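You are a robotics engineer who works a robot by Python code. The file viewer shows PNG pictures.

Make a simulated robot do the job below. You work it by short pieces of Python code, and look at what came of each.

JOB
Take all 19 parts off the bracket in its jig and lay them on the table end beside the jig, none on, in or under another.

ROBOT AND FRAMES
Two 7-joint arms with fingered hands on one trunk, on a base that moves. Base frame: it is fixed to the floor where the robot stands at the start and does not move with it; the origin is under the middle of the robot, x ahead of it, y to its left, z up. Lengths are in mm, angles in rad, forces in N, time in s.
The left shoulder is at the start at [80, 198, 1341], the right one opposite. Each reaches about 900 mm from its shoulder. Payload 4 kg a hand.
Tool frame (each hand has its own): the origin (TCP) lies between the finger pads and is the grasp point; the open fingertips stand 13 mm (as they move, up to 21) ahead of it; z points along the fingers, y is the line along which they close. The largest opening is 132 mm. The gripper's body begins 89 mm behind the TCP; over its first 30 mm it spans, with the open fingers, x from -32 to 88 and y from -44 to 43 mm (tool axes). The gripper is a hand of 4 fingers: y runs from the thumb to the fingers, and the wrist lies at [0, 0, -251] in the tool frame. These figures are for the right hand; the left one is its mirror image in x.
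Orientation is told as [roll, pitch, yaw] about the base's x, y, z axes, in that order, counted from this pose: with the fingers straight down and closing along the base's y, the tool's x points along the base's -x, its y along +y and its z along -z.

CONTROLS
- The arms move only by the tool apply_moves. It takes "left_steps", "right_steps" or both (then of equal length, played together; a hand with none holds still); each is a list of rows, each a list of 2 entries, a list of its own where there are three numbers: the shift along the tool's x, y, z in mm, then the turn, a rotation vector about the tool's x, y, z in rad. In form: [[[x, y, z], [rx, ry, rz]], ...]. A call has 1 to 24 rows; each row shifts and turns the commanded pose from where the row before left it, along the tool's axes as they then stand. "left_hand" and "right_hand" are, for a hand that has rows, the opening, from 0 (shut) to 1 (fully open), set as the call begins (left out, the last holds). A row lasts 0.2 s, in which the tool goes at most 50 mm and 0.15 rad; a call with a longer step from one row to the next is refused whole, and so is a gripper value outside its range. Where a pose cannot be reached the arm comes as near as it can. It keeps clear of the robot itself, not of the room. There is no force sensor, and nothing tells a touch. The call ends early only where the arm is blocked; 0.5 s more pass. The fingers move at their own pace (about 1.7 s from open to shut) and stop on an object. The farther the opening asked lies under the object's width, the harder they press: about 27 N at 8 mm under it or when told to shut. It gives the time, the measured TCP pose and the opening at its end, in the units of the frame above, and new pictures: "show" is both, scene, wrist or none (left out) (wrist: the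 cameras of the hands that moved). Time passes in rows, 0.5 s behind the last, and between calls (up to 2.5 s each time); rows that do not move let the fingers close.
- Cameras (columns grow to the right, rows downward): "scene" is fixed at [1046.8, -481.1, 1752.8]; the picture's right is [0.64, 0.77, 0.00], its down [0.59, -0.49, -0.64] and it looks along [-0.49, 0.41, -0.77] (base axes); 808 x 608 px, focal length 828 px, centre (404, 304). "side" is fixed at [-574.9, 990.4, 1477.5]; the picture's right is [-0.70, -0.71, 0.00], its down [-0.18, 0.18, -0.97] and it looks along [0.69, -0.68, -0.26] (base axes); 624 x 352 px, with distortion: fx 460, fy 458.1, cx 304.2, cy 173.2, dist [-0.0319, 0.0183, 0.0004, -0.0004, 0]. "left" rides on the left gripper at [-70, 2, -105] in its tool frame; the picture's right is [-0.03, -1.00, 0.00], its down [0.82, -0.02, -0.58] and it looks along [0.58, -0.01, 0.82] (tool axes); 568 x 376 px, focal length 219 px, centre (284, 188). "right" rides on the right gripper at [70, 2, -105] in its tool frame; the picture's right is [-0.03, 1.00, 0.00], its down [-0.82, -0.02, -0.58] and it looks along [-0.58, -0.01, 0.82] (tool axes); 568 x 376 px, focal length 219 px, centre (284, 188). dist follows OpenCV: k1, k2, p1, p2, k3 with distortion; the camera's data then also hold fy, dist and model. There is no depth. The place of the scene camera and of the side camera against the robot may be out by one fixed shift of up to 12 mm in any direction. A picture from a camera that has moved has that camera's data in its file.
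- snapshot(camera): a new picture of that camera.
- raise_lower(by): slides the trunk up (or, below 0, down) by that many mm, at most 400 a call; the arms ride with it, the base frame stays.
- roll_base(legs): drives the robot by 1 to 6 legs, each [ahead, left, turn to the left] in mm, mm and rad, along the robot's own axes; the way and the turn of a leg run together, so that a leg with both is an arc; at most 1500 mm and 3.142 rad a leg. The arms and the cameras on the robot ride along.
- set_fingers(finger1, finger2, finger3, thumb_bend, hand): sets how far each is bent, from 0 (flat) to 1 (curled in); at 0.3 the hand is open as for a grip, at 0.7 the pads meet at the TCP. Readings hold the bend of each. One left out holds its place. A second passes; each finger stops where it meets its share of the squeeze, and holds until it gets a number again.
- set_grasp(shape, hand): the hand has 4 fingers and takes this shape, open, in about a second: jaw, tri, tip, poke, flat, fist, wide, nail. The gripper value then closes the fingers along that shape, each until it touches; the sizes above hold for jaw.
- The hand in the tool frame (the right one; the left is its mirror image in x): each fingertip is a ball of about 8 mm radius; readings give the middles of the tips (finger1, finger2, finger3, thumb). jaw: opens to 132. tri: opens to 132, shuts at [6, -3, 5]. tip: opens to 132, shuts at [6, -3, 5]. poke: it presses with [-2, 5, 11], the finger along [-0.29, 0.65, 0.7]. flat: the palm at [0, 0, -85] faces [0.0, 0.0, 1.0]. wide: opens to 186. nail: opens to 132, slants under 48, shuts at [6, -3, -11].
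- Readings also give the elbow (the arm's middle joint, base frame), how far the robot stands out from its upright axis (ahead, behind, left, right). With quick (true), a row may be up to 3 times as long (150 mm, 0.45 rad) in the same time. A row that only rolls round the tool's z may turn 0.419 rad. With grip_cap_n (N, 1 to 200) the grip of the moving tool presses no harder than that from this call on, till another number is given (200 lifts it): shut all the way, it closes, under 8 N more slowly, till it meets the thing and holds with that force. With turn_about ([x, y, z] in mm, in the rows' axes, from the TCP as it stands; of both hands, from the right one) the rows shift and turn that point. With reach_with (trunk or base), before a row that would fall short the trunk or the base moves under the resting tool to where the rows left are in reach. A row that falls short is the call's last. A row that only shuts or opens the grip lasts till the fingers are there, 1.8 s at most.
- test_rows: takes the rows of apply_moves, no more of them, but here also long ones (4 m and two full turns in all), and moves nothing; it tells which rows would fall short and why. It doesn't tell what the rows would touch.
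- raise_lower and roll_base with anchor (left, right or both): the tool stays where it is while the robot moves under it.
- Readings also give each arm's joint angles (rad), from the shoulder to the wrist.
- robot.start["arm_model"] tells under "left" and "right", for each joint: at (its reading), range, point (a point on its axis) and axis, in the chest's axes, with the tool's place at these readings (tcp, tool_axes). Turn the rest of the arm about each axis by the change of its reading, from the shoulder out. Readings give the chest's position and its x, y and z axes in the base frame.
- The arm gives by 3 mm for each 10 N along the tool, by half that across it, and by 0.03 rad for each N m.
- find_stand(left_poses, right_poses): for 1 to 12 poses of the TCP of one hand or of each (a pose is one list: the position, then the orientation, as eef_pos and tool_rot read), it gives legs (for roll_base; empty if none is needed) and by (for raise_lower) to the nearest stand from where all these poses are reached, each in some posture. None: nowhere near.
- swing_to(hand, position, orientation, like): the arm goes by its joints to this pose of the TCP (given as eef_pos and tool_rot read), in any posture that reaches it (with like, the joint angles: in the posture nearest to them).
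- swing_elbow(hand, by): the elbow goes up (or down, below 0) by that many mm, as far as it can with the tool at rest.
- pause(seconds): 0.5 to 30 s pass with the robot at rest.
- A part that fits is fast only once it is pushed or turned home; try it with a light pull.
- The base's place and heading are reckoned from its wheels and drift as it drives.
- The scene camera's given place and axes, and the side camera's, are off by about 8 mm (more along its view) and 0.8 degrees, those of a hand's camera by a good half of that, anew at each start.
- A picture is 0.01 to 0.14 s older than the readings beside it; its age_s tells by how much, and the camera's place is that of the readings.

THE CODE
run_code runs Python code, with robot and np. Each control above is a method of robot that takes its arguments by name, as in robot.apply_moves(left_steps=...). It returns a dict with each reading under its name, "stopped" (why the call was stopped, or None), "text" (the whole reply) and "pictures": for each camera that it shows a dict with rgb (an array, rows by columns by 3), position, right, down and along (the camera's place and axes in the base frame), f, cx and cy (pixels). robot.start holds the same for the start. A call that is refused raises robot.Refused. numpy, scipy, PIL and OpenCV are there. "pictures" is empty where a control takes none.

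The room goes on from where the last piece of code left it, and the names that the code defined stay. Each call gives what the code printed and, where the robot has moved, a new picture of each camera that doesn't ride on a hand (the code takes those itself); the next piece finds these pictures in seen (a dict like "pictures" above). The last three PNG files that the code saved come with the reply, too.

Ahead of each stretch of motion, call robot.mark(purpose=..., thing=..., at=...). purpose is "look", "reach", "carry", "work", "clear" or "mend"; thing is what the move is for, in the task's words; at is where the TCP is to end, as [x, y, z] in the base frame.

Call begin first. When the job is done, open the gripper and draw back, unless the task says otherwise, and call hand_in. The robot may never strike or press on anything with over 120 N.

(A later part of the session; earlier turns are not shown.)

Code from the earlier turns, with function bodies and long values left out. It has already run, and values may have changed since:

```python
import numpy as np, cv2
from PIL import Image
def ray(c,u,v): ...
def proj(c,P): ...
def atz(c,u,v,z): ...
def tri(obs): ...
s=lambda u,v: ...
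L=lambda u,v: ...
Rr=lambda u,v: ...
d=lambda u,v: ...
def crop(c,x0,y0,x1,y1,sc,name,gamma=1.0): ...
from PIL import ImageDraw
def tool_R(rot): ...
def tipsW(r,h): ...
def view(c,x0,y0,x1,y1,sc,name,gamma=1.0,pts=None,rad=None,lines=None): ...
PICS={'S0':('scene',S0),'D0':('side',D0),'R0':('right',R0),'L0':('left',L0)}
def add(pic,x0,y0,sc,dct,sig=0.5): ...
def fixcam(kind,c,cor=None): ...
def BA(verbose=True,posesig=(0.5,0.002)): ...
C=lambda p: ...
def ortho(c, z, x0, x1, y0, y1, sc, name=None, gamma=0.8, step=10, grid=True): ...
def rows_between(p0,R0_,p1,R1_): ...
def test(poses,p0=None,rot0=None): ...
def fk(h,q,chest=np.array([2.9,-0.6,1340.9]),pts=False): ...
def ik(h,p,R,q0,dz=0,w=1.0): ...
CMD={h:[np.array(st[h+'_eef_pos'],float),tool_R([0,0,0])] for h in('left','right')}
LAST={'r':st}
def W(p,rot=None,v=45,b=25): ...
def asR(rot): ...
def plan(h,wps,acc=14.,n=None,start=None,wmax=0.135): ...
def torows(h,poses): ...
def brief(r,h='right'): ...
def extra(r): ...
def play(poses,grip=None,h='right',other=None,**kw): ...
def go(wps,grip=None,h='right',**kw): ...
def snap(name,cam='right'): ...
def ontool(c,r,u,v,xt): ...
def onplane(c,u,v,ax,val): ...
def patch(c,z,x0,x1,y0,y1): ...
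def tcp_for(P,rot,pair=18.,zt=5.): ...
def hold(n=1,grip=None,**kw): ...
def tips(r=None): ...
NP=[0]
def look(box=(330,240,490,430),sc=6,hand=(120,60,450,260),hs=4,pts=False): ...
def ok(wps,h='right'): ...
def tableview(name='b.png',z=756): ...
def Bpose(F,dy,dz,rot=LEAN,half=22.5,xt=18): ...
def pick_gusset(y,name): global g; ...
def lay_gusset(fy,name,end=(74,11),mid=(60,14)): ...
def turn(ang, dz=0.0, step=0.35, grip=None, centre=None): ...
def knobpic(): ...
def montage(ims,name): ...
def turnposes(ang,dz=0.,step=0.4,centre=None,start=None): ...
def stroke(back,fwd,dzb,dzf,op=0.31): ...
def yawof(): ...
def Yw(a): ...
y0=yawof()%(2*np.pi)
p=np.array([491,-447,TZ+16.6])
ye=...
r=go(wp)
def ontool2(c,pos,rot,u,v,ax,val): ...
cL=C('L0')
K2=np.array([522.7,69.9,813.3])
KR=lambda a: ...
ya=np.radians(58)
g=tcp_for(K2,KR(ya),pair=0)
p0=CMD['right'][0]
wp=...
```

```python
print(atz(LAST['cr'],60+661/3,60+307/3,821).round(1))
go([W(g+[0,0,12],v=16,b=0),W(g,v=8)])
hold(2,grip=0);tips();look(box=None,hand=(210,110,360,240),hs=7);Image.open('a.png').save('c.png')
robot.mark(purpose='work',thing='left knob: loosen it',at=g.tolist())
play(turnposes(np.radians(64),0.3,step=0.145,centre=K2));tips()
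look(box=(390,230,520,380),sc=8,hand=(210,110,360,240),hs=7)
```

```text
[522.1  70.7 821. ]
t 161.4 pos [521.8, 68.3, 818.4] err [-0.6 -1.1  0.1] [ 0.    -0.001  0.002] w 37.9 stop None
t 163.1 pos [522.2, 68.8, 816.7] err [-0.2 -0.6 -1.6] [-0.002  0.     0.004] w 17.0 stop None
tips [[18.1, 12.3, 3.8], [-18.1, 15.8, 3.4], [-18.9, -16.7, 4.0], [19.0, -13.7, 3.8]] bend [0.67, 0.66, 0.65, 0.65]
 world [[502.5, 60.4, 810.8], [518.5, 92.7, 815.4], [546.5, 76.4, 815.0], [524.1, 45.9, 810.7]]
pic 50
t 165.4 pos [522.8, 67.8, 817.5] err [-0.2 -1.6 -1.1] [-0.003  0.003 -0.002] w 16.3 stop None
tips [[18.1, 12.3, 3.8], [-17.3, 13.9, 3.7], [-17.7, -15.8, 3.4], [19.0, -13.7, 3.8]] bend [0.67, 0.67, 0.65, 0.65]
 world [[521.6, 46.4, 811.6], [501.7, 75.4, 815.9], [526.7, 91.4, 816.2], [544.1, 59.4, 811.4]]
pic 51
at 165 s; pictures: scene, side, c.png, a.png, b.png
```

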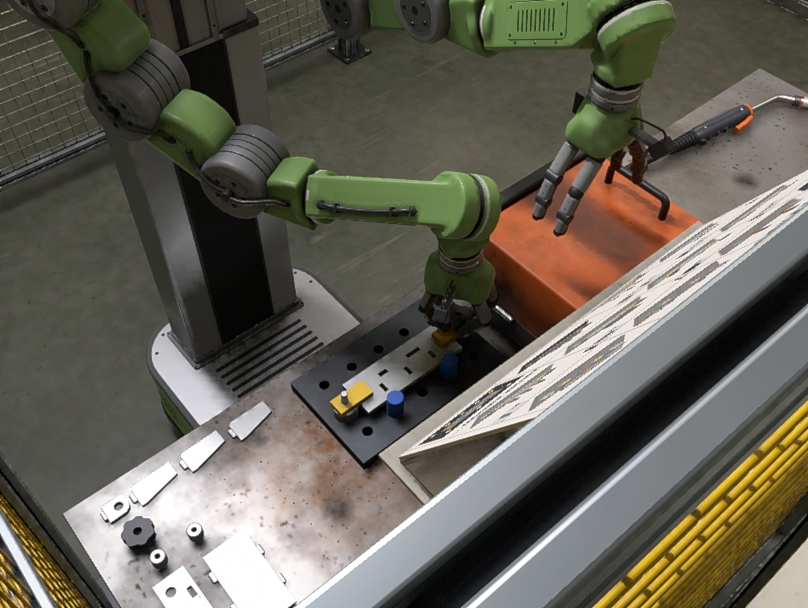

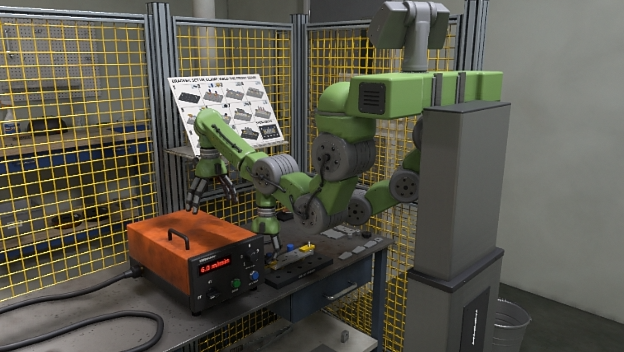

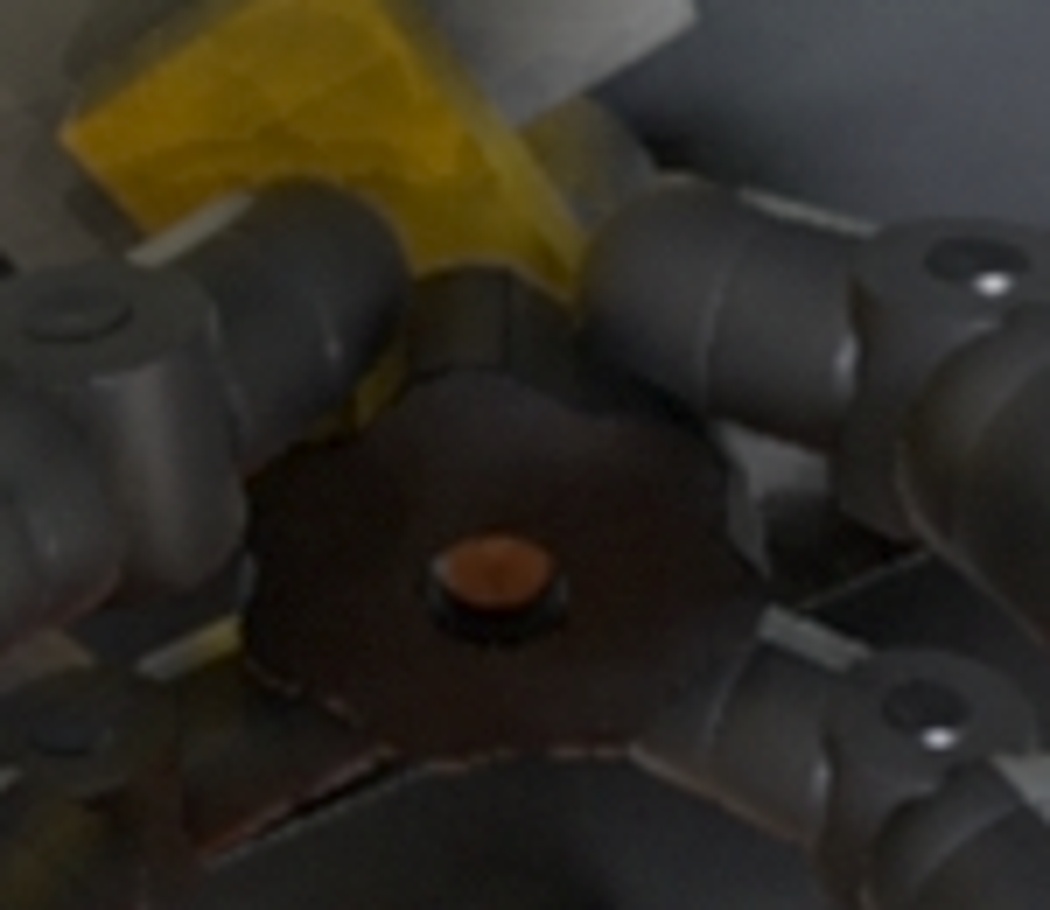

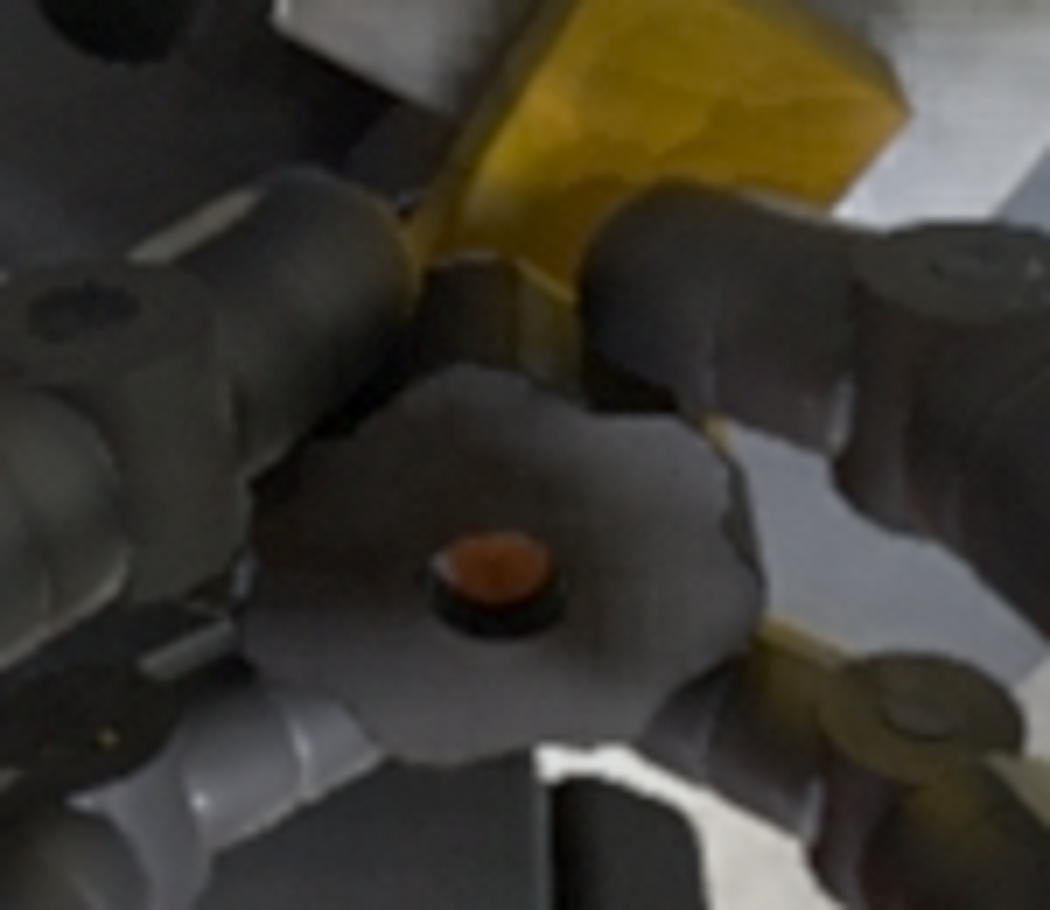

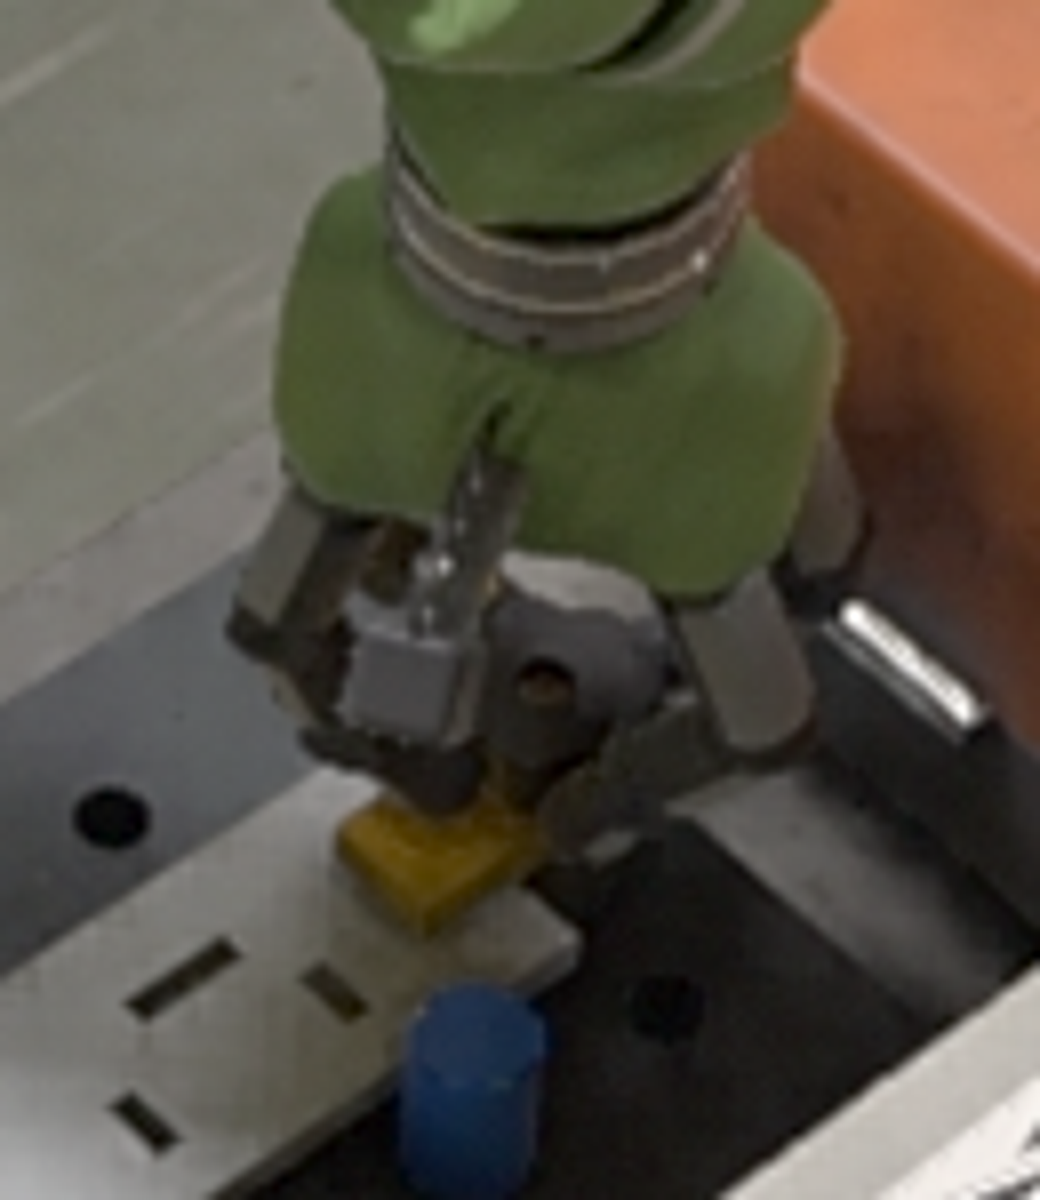

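```python
YS=Yw(np.radians(155));TH=np.array([18.1,-74.4,5.2])
def thumb_at(phi,rad,z): return np.array([K2[0]+rad*np.cos(phi),K2[1]+rad*np.sin(phi),z])-asR(YS)@TH
ph0=np.radians(-35);p0=CMD['right'][0].copy();R0c=CMD['right'][1].copy()
hv=thumb_at(ph0,33,838)
wp=[W(p0+[0,0,24],R0c,v=14,b=10),W((p0+hv)/2+[0,0,14],[0,-0.06,np.radians(133)],b=25),W(hv,YS)]
robot.mark(purpose='reach',thing='left knob: thumb to its rim',at=thumb_at(ph0,33,813.5).tolist())
play([tuple(CMD['right'])]+plan('right',wp),grip=0.29)
r=robot.set_fingers(thumb_bend=0.3,finger3=0.75,hand='right');LAST['r']=r;tips()
look(box=(390,230,520,380),sc=8,hand=(0,0,568,376),hs=2.5,pts=True)
```

```text
t 168.7 pos [499.6, -10.1, 841.9] err [-2.3 -1.3 -1.3] [ 0.003 -0.004 -0.003] w 39.2 stop None
tips [[17.9, 26.8, 5.2], [-18.5, 28.1, 4.8], [-17.4, -0.1, -0.7], [17.6, -66.7, 7.0]] bend [0.58, 0.58, 0.75, 0.35]
 world [[504.8, -42.2, 837.0], [471.4, -27.8, 837.4], [484.4, -2.8, 843.0], [544.5, 42.5, 835.6]]
pic 52
at 170 s; pictures: scene, side, a.png, b.png
```

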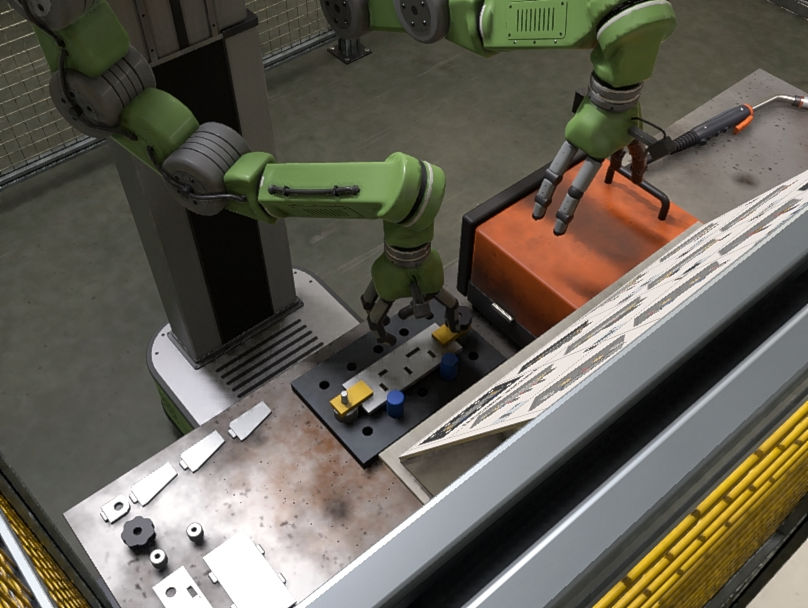

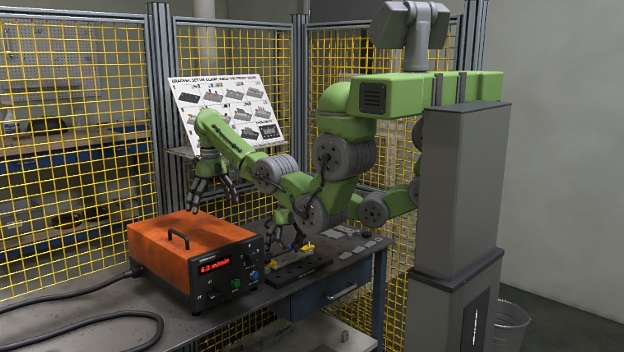

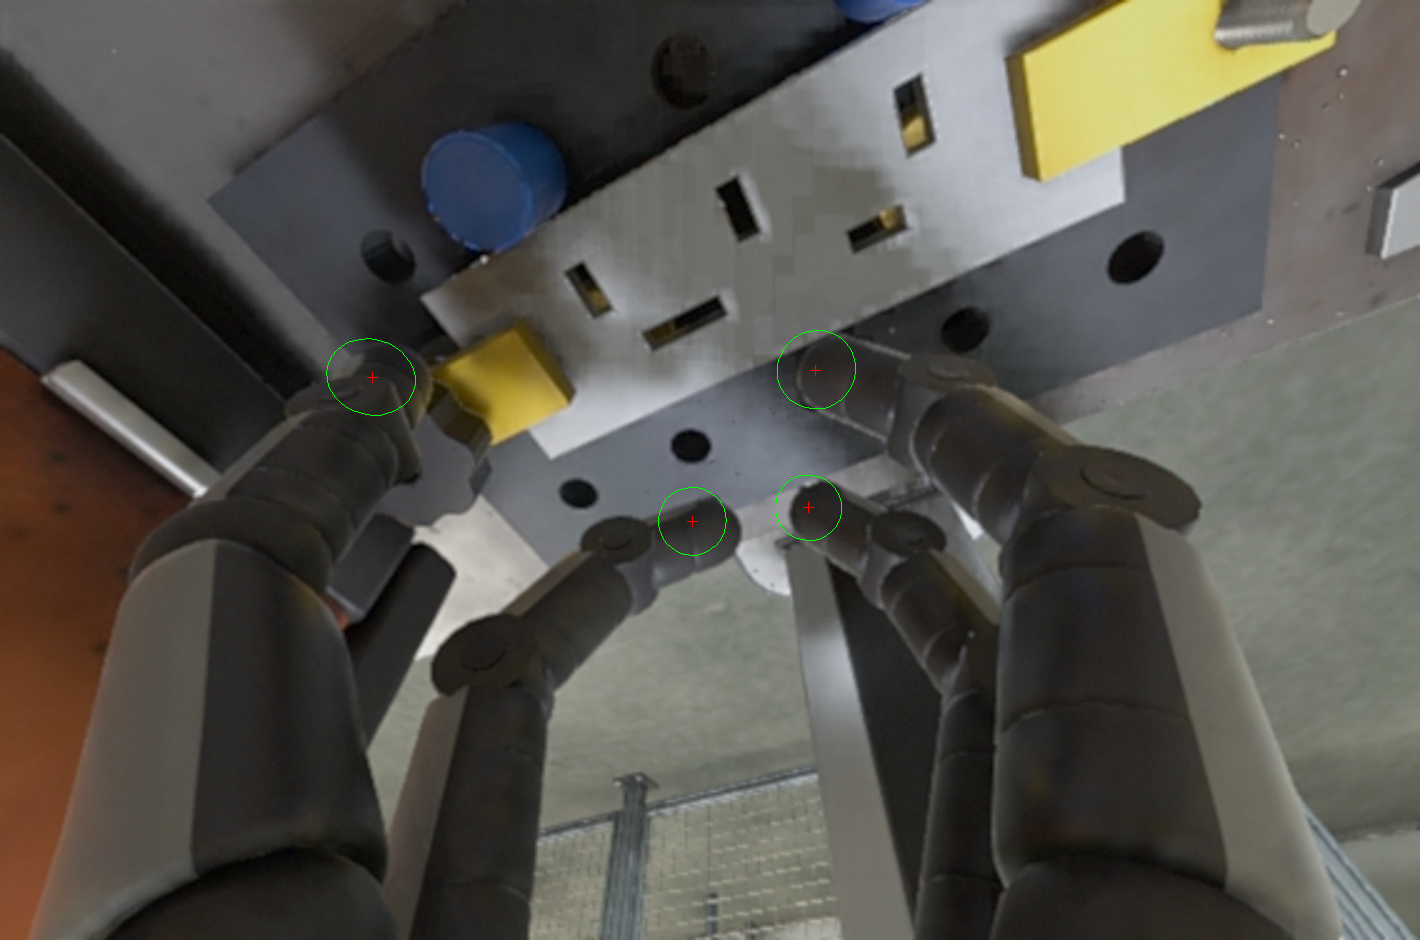

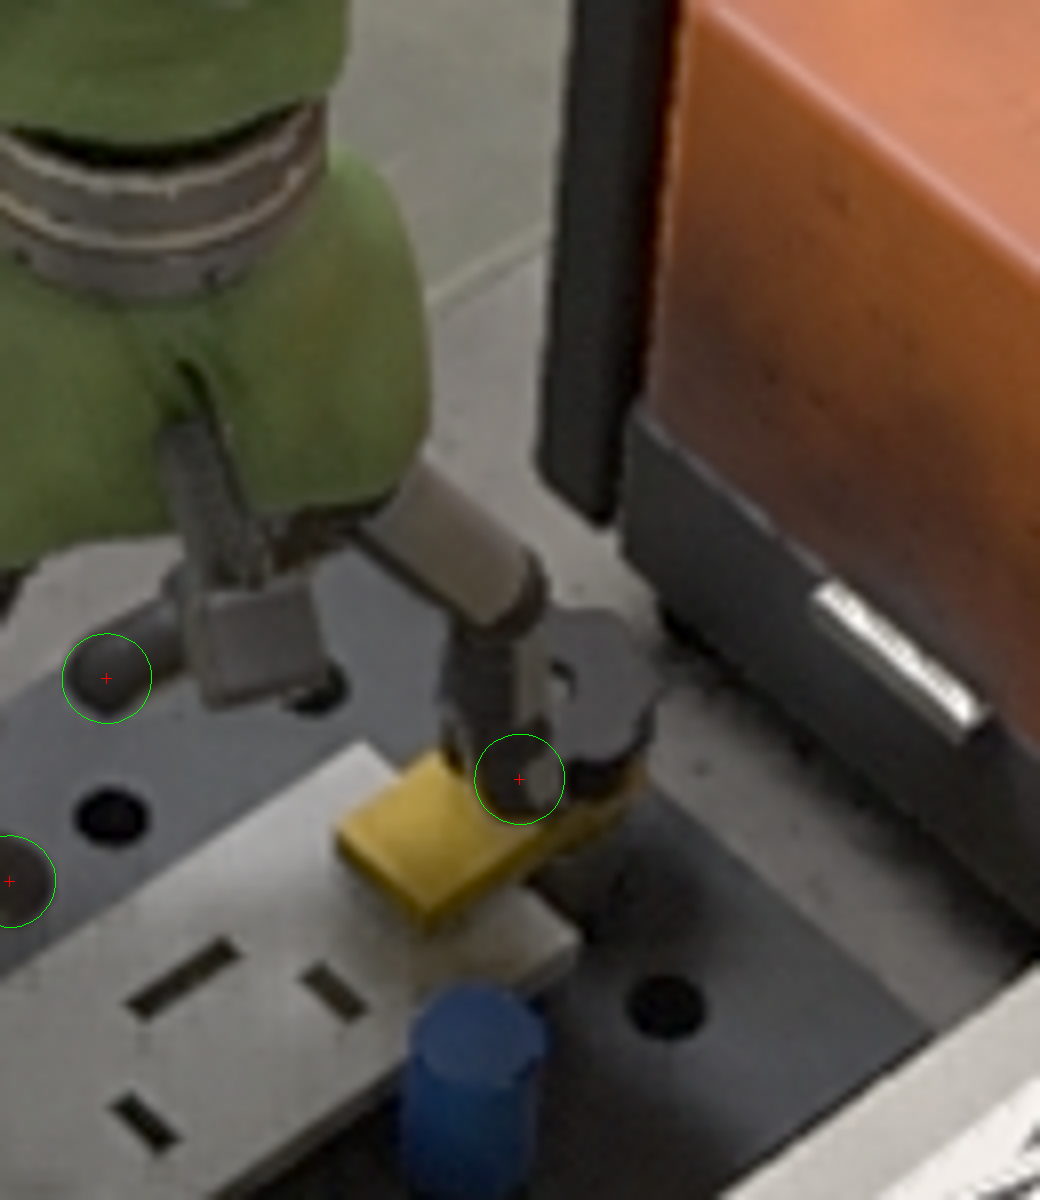

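```python
go([W(thumb_at(ph0,33,813.8),YS,v=12)]);tips()
def knobtop(z=821.5,cam='scene'):
    NP[0]+=1;c=snap('k%d'%NP[0],cam)
    return ortho(c,z,490,556,37,103,7,None,0.55,grid=False)
KT=[knobtop()];KH=[knobtop(cam='right')];KL=[knobtop(cam='left')]
montage(KT+KH+KL,'a.png')
```

```text
t 171.1 pos [499.4, -10.8, 817.7] err [-2.5 -2.  -1.3] [ 0.004 -0.001 -0.005] w 89.6 stop None
tips [[17.9, 26.8, 5.2], [-18.5, 28.1, 4.8], [-17.4, -0.1, -0.7], [18.0, -77.1, 4.4]] bend [0.58, 0.58, 0.75, 0.32]
 world [[504.1, -42.7, 812.4], [470.7, -28.3, 812.8], [483.7, -3.3, 818.4], [548.6, 51.2, 813.6]]
at 171 s; pictures: scene, side, a.png
```

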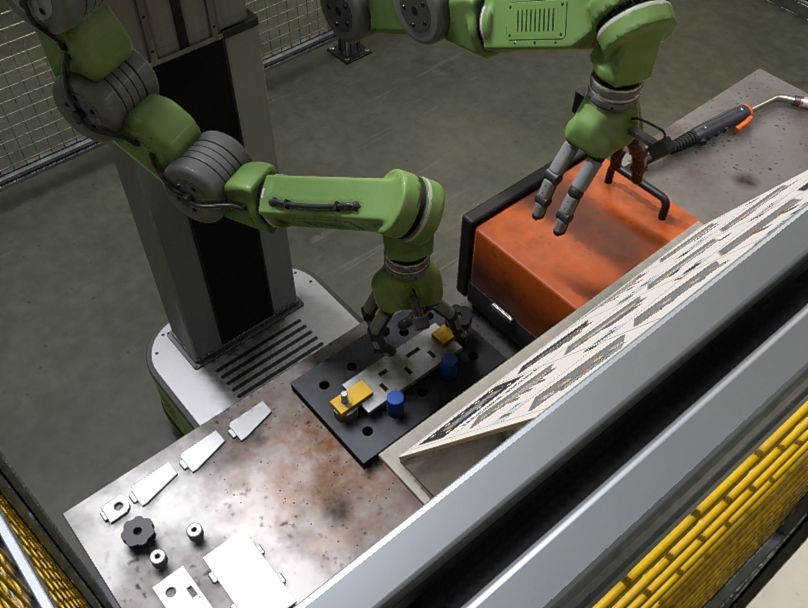

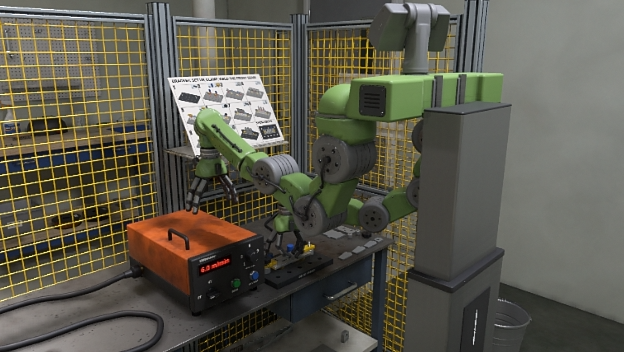

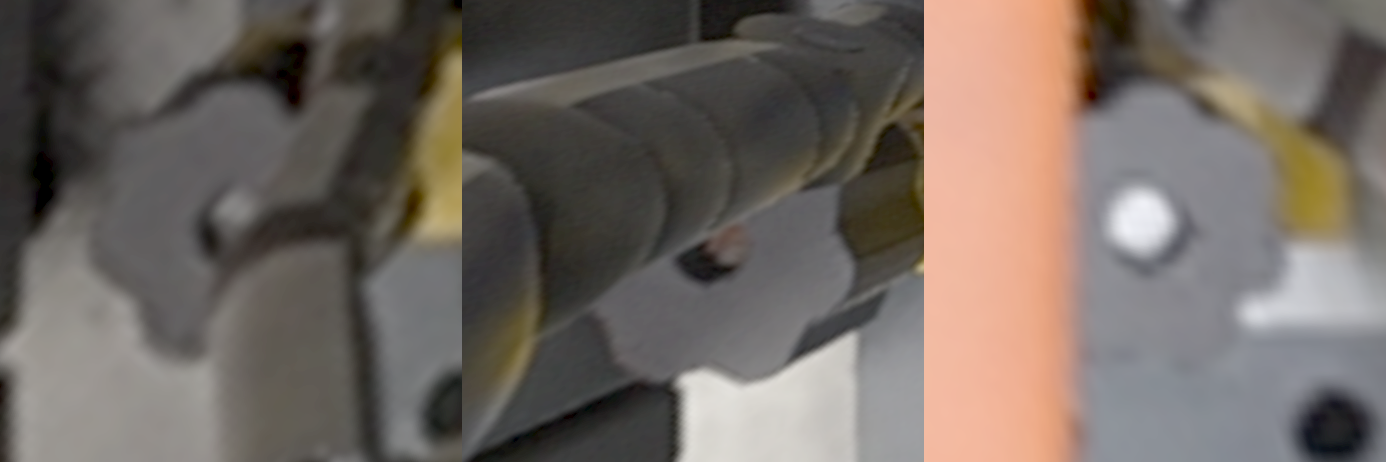

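```python
TH=np.array([18.0,-77.0,4.5]);KO=np.array([523.6,70.3]);PH=[ph0];ZT=[814.3]
def th_pose(phi,rad,z): return (np.array([KO[0]+rad*np.cos(phi),KO[1]+rad*np.sin(phi),z])-asR(YS)@TH,asR(YS))
def orbit(ang,rad=25.0,step=0.42,first=False):
    n=int(np.ceil(ang/step))+1;w=np.ones(n);w[0]=w[-1]=0.5;cs_=np.cumsum(w)/w.sum();dz=ang*1.35/6.283*1.8
    ps=[th_pose(PH[0],rad+2.5,ZT[0])] if first else []
    ps+=[th_pose(PH[0]+ang*f,rad,ZT[0]+dz*f) for f in cs_]
    r=play(ps);PH[0]+=ang;ZT[0]+=dz
    t=tipsW(r,'right')[3];print('thumb',r['right_fingertips'][3],t.round(1),'radius',np.hypot(t[0]-522.4,t[1]-69.2).round(1),'phi',np.degrees(PH[0]).round())
    KT.append(knobtop(ZT[0]+7.2));KH.append(knobtop(ZT[0]+7.2,'right'));KL.append(knobtop(ZT[0]+7.2,'left'))
robot.mark(purpose='work',thing='left knob: spin it off with the thumb',at=th_pose(ph0+2.0,25,815)[0].tolist())
orbit(2.0,first=True)
montage([KT[-1],KH[-1],KL[-1]],'a.png')
```

```text
t 173.0 pos [477.9, 32.8, 820.8] err [-1.4  0.1  1.2] [-0.    -0.003  0.001] w 94.1 stop None
thumb [20.0, -81.2, 2.7] [530.3  98.  818.2] radius 29.8 phi 80.0
at 173 s; pictures: scene, side, a.png
```

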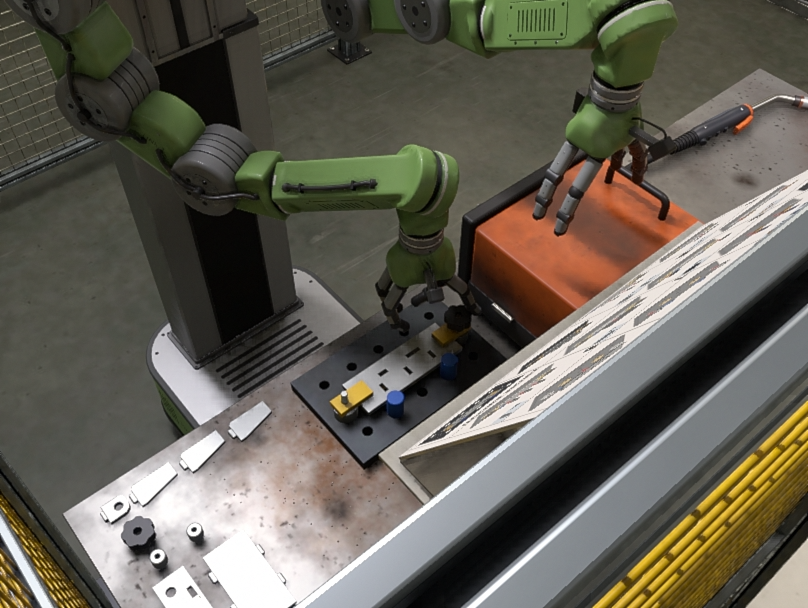

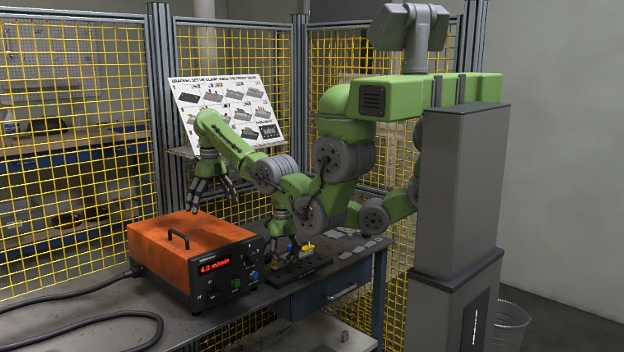

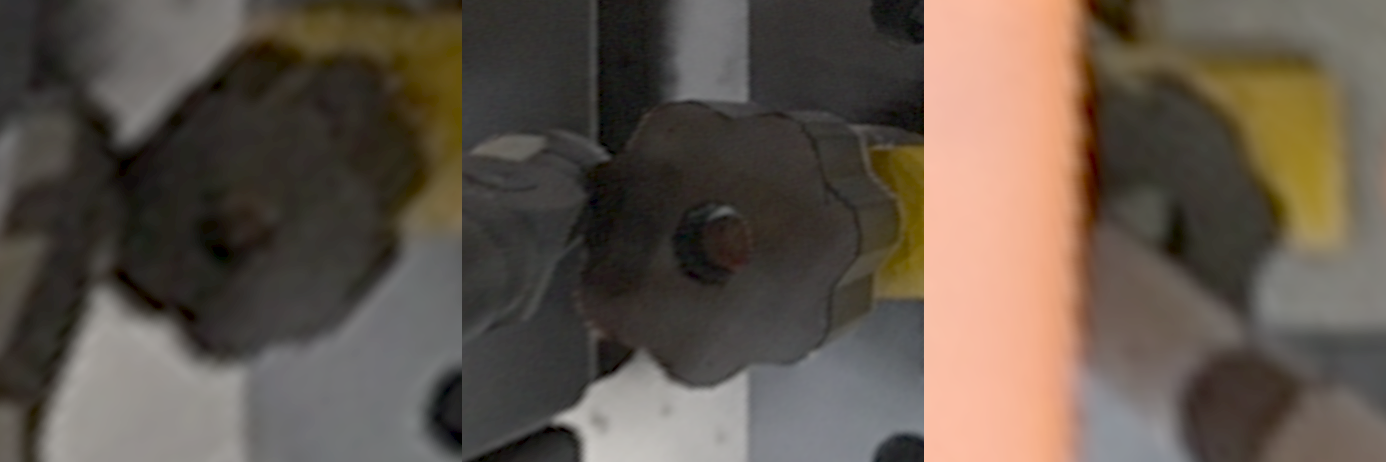

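```python
print(LAST['r']['right_bend'])
TH=np.array([18.3,-79.5,3.8]);ZT[0]-=1.0
orbit(1.1,rad=23.5);print(LAST['r']['right_bend'])
def big(z):
    c=C('k%d'%(NP[0]-1));return ortho(c,z,492,554,39,101,12,None,0.5,grid=False)
montage([KT[-1],big(ZT[0]+8)],'a.png')
```

```text
[0.58, 0.58, 0.75, 0.3]
t 174.3 pos [451.0, 21.2, 818.3] err [-3.7  0.9  0. ] [ 0.006 -0.003  0.013] w 85.3 stop None
thumb [22.3, -72.2, 8.2] [501.   77.9 810.6] radius 23.1 phi 143.0
[0.58, 0.58, 0.75, 0.3]
at 174 s; pictures: scene, side, a.png
```

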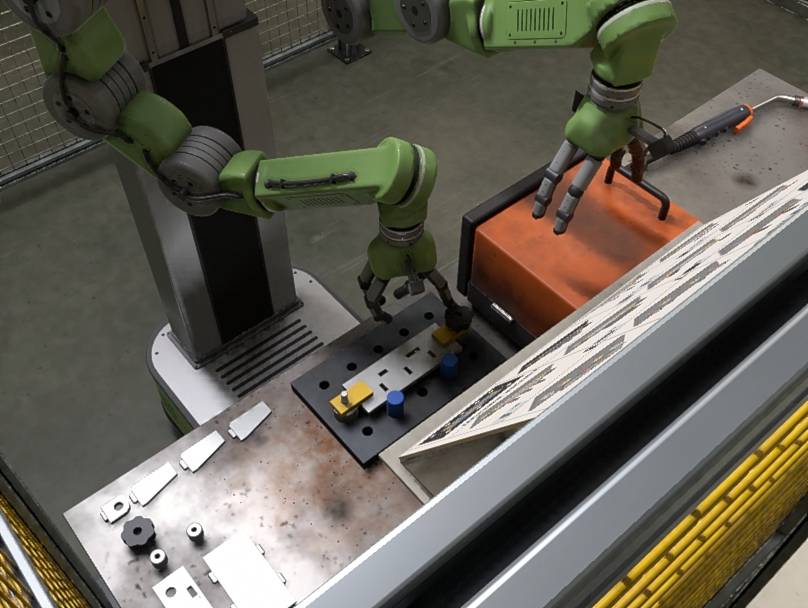

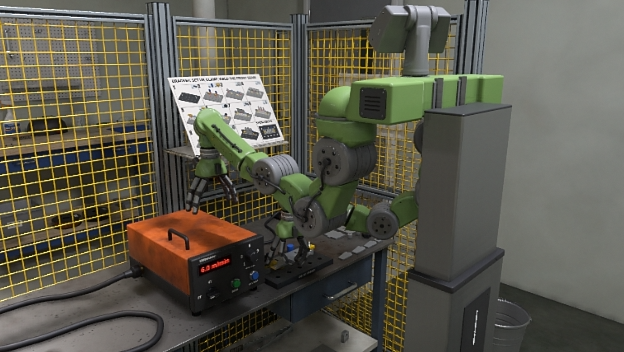

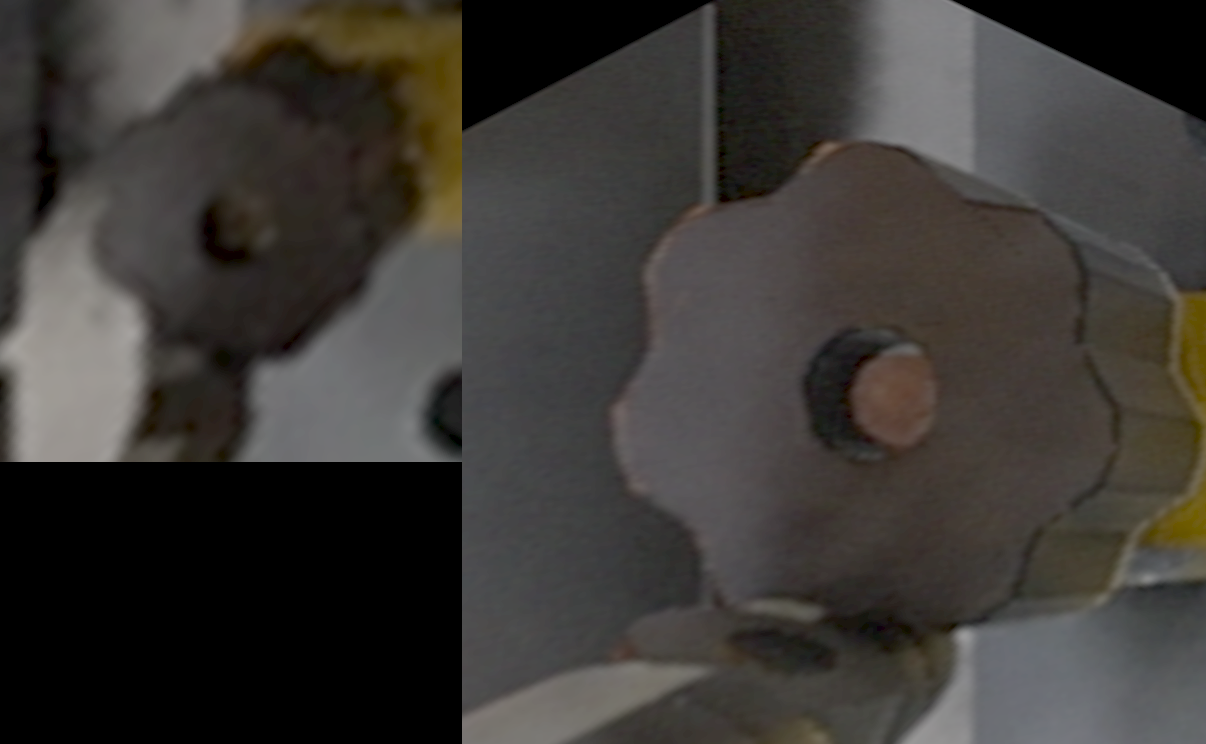

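```python
B1=big(ZT[0]+8);TH=np.array([18.3,-78.5,4.5]);ZT[0]+=1.0
orbit(2*np.pi,rad=24.3)
B2=big(ZT[0]+7)
montage([B1,B2],'a.png')
```

```text
t 178.0 pos [450.7, 21.4, 823.3] err [-3.8 -0.2  0.9] [ 0.002 -0.002  0.004] w 92.2 stop None
thumb [19.8, -79.9, 3.7] [502.2  85.6 819.9] radius 26.1 phi 503.0
at 178 s; pictures: scene, side, a.png
```

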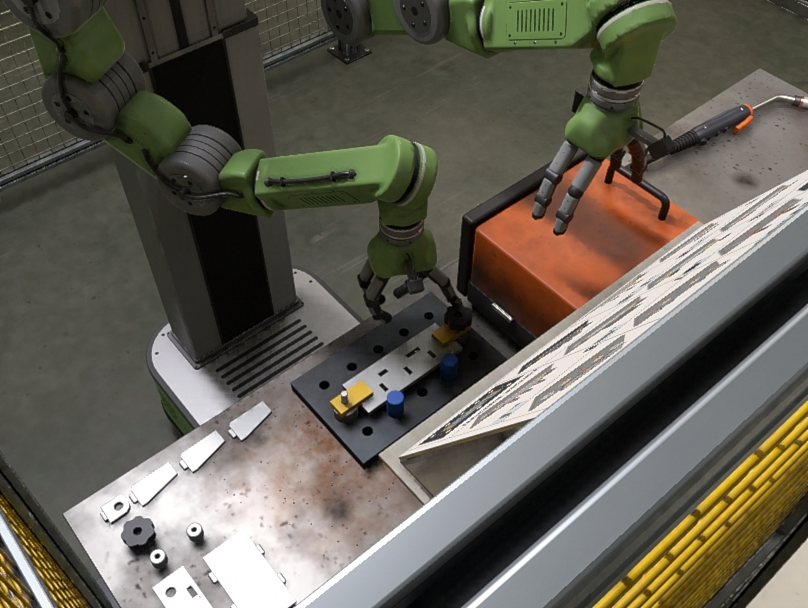

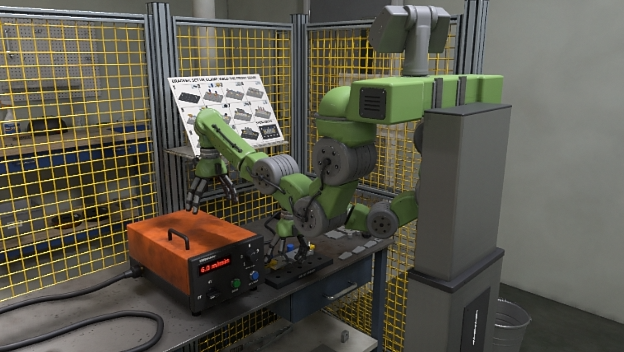

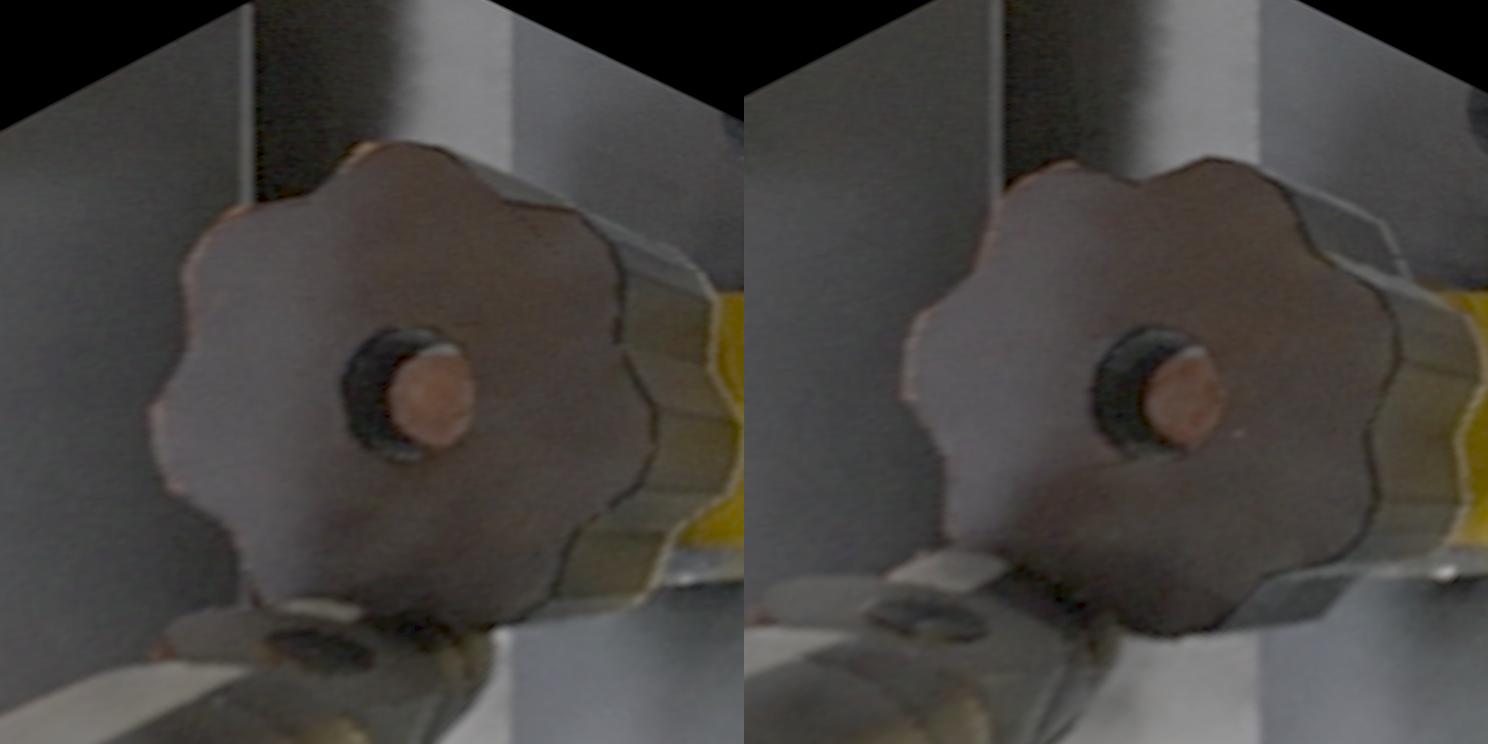

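```python
ks=[k for k in PICS if k.startswith('k')];print(ks)
def depthprof(name,ztop,cen=(523,70)):
    c=C(name);o=c['position'];dv=o[:2]-np.array(cen);h=np.linalg.norm(dv);dv/=h;nv=np.array([-dv[1],dv[0]])
    a=np.linspace(-10,10,401);b=np.linspace(-10,10,401);A,Bm=np.meshgrid(a,b)
    P=np.stack([cen[0]+A*dv[0]+Bm*nv[0],cen[1]+A*dv[1]+Bm*nv[1],np.full(A.shape,ztop)],-1).reshape(-1,3)
    q=proj(c,P)-0.5
    im=cv2.remap(c['rgb'],q[:,0].reshape(A.shape).astype(np.float32),q[:,1].reshape(A.shape).astype(np.float32),cv2.INTER_CUBIC)
    im=im.astype(float);im=np.clip(im/np.percentile(im,99.5),0,1)**0.7*255
    im=Image.fromarray(im.astype(np.uint8));dr=ImageDraw.Draw(im);dr.text((5,5),'%s tan %.2f'%(name,h/(o[2]-ztop)),fill=(255,255,0))
    for i in range(0,401,20): dr.line([i,395,i,400],fill=(255,0,0))
    return im
hk=[k for k in ks if PICS[k][0]=='right'];print(hk)
montage([depthprof('r50',821),depthprof('r51',821.3),depthprof(hk[1],822)],'a.png')
montage([depthprof(hk[2],822.2),depthprof(hk[3],823),depthprof('r42',826,(522.5,-140.5))],'b.png')
```

```text
['k53', 'k54', 'k55', 'k56', 'k57', 'k58', 'k59', 'k60', 'k61', 'k62', 'k63', 'k64']
['k54', 'k57', 'k60', 'k63']
at 178 s; pictures: a.png, b.png
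```

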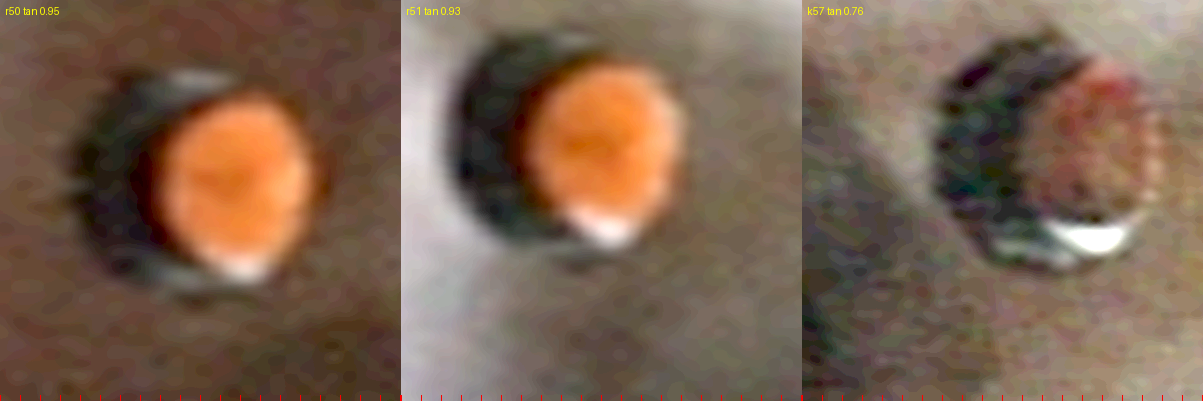

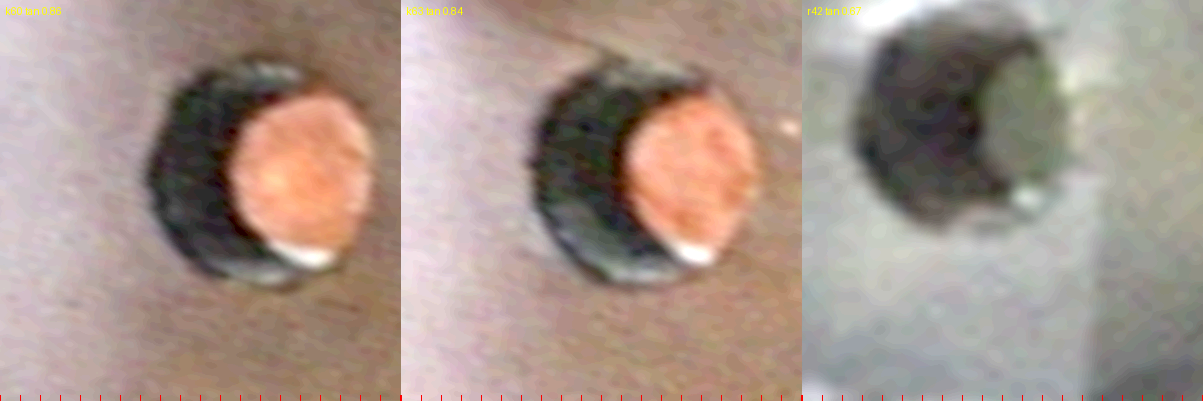

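```python
TH=np.array([19.5,-80.5,3.2]);KO=np.array([524.6,69.6]);ZT[0]=814.8
def orb(ang,rad,step=0.38):
    n=int(np.ceil(ang/step))+1;w=np.ones(n);w[0]=w[-1]=0.5;cs_=np.cumsum(w)/w.sum();dz=ang/6.283*1.8
    r=play([th_pose(PH[0]+ang*f,rad,ZT[0]+dz*f) for f in cs_]);PH[0]+=ang;ZT[0]+=dz
    t=tipsW(r,'right')[3];print('thumb',r['right_fingertips'][3],t.round(1),'radius',np.hypot(t[0]-522.4,t[1]-69.2).round(1),'at',np.degrees(np.arctan2(t[1]-69.2,t[0]-522.4)).round(),'phi',(np.degrees(PH[0])%360).round())
    NP[0]+=1;snap('k%d'%NP[0]);return 'k%d'%NP[0]
k=orb(2*np.pi-0.35,22.8)
montage([depthprof('k63',823),depthprof(k,824)],'b.png')
ortho(C(k),824,492,554,39,101,12,'a.png',0.5,grid=False)
```

```text
t 181.9 pos [459.0, 25.3, 820.2] err [-1.6  1.2  0.5] [ 0.002 -0.004  0.007] w 93.3 stop None
thumb [17.0, -80.9, 3.1] [508.2  91.8 817.5] radius 26.7 at 122.0 phi 123.0
at 182 s; pictures: scene, side, b.png, a.png
```

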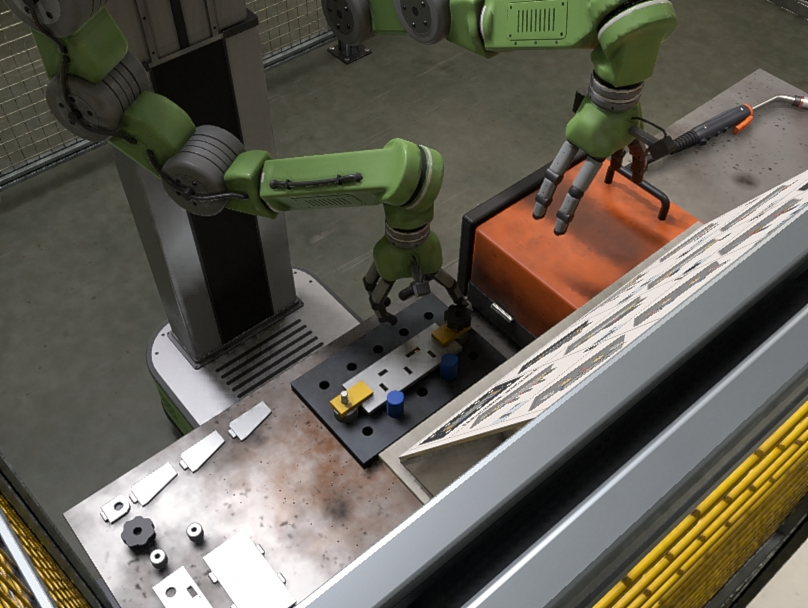

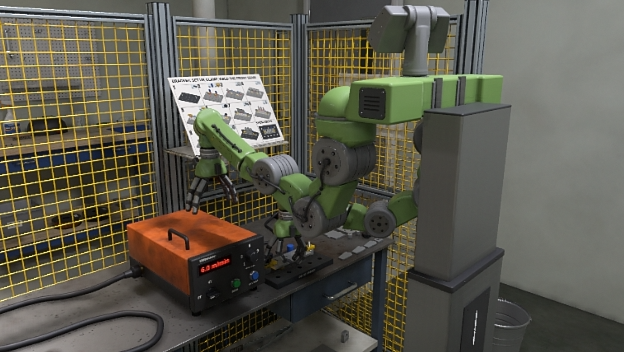

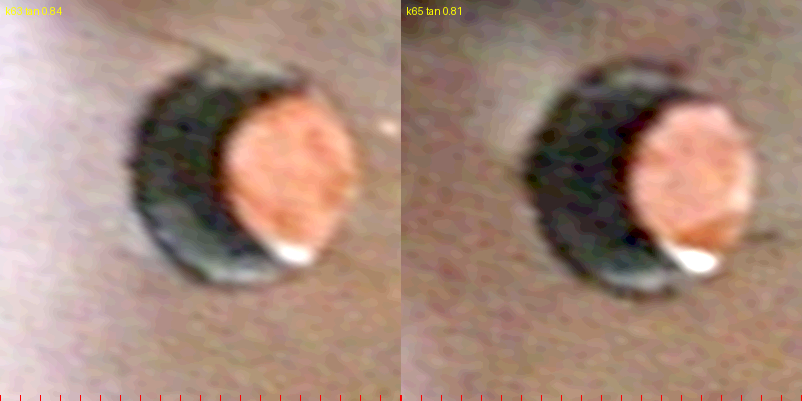

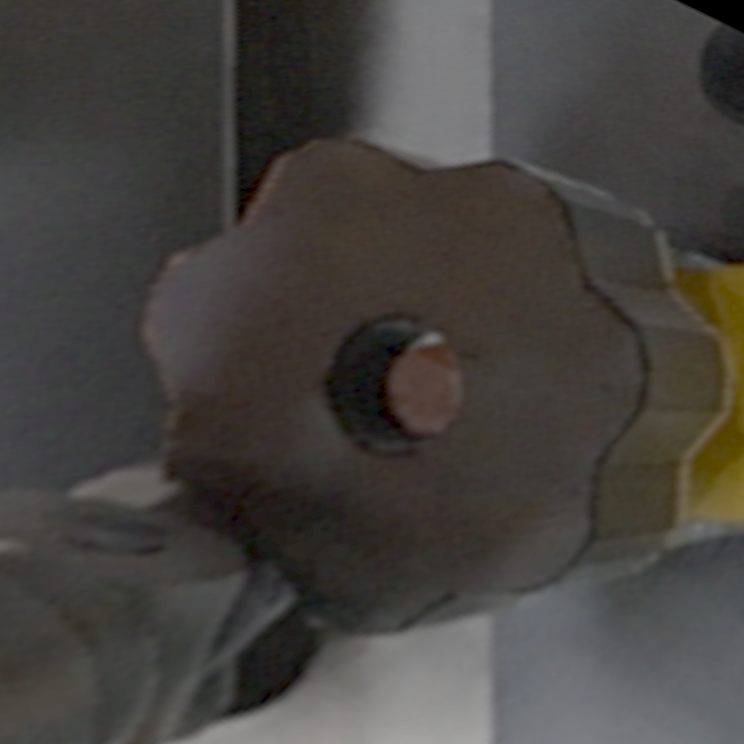

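```python
ZT[0]-=1.0
k2=orb(2*np.pi,20.8,step=0.42)
montage([depthprof(k,824),depthprof(k2,825)],'b.png')
ortho(C(k2),825,492,554,39,101,12,'a.png',0.5,grid=False)
```

```text
t 185.6 pos [456.4, 21.9, 820.7] err [-5.3 -0.5  0.2] [ 0.006 -0.001  0.011] w 83.0 stop None
thumb [13.3, -71.6, 8.7] [498.1  81.7 812.4] radius 27.3 at 153.0 phi 123.0
at 186 s; pictures: scene, side, b.png, a.png
```

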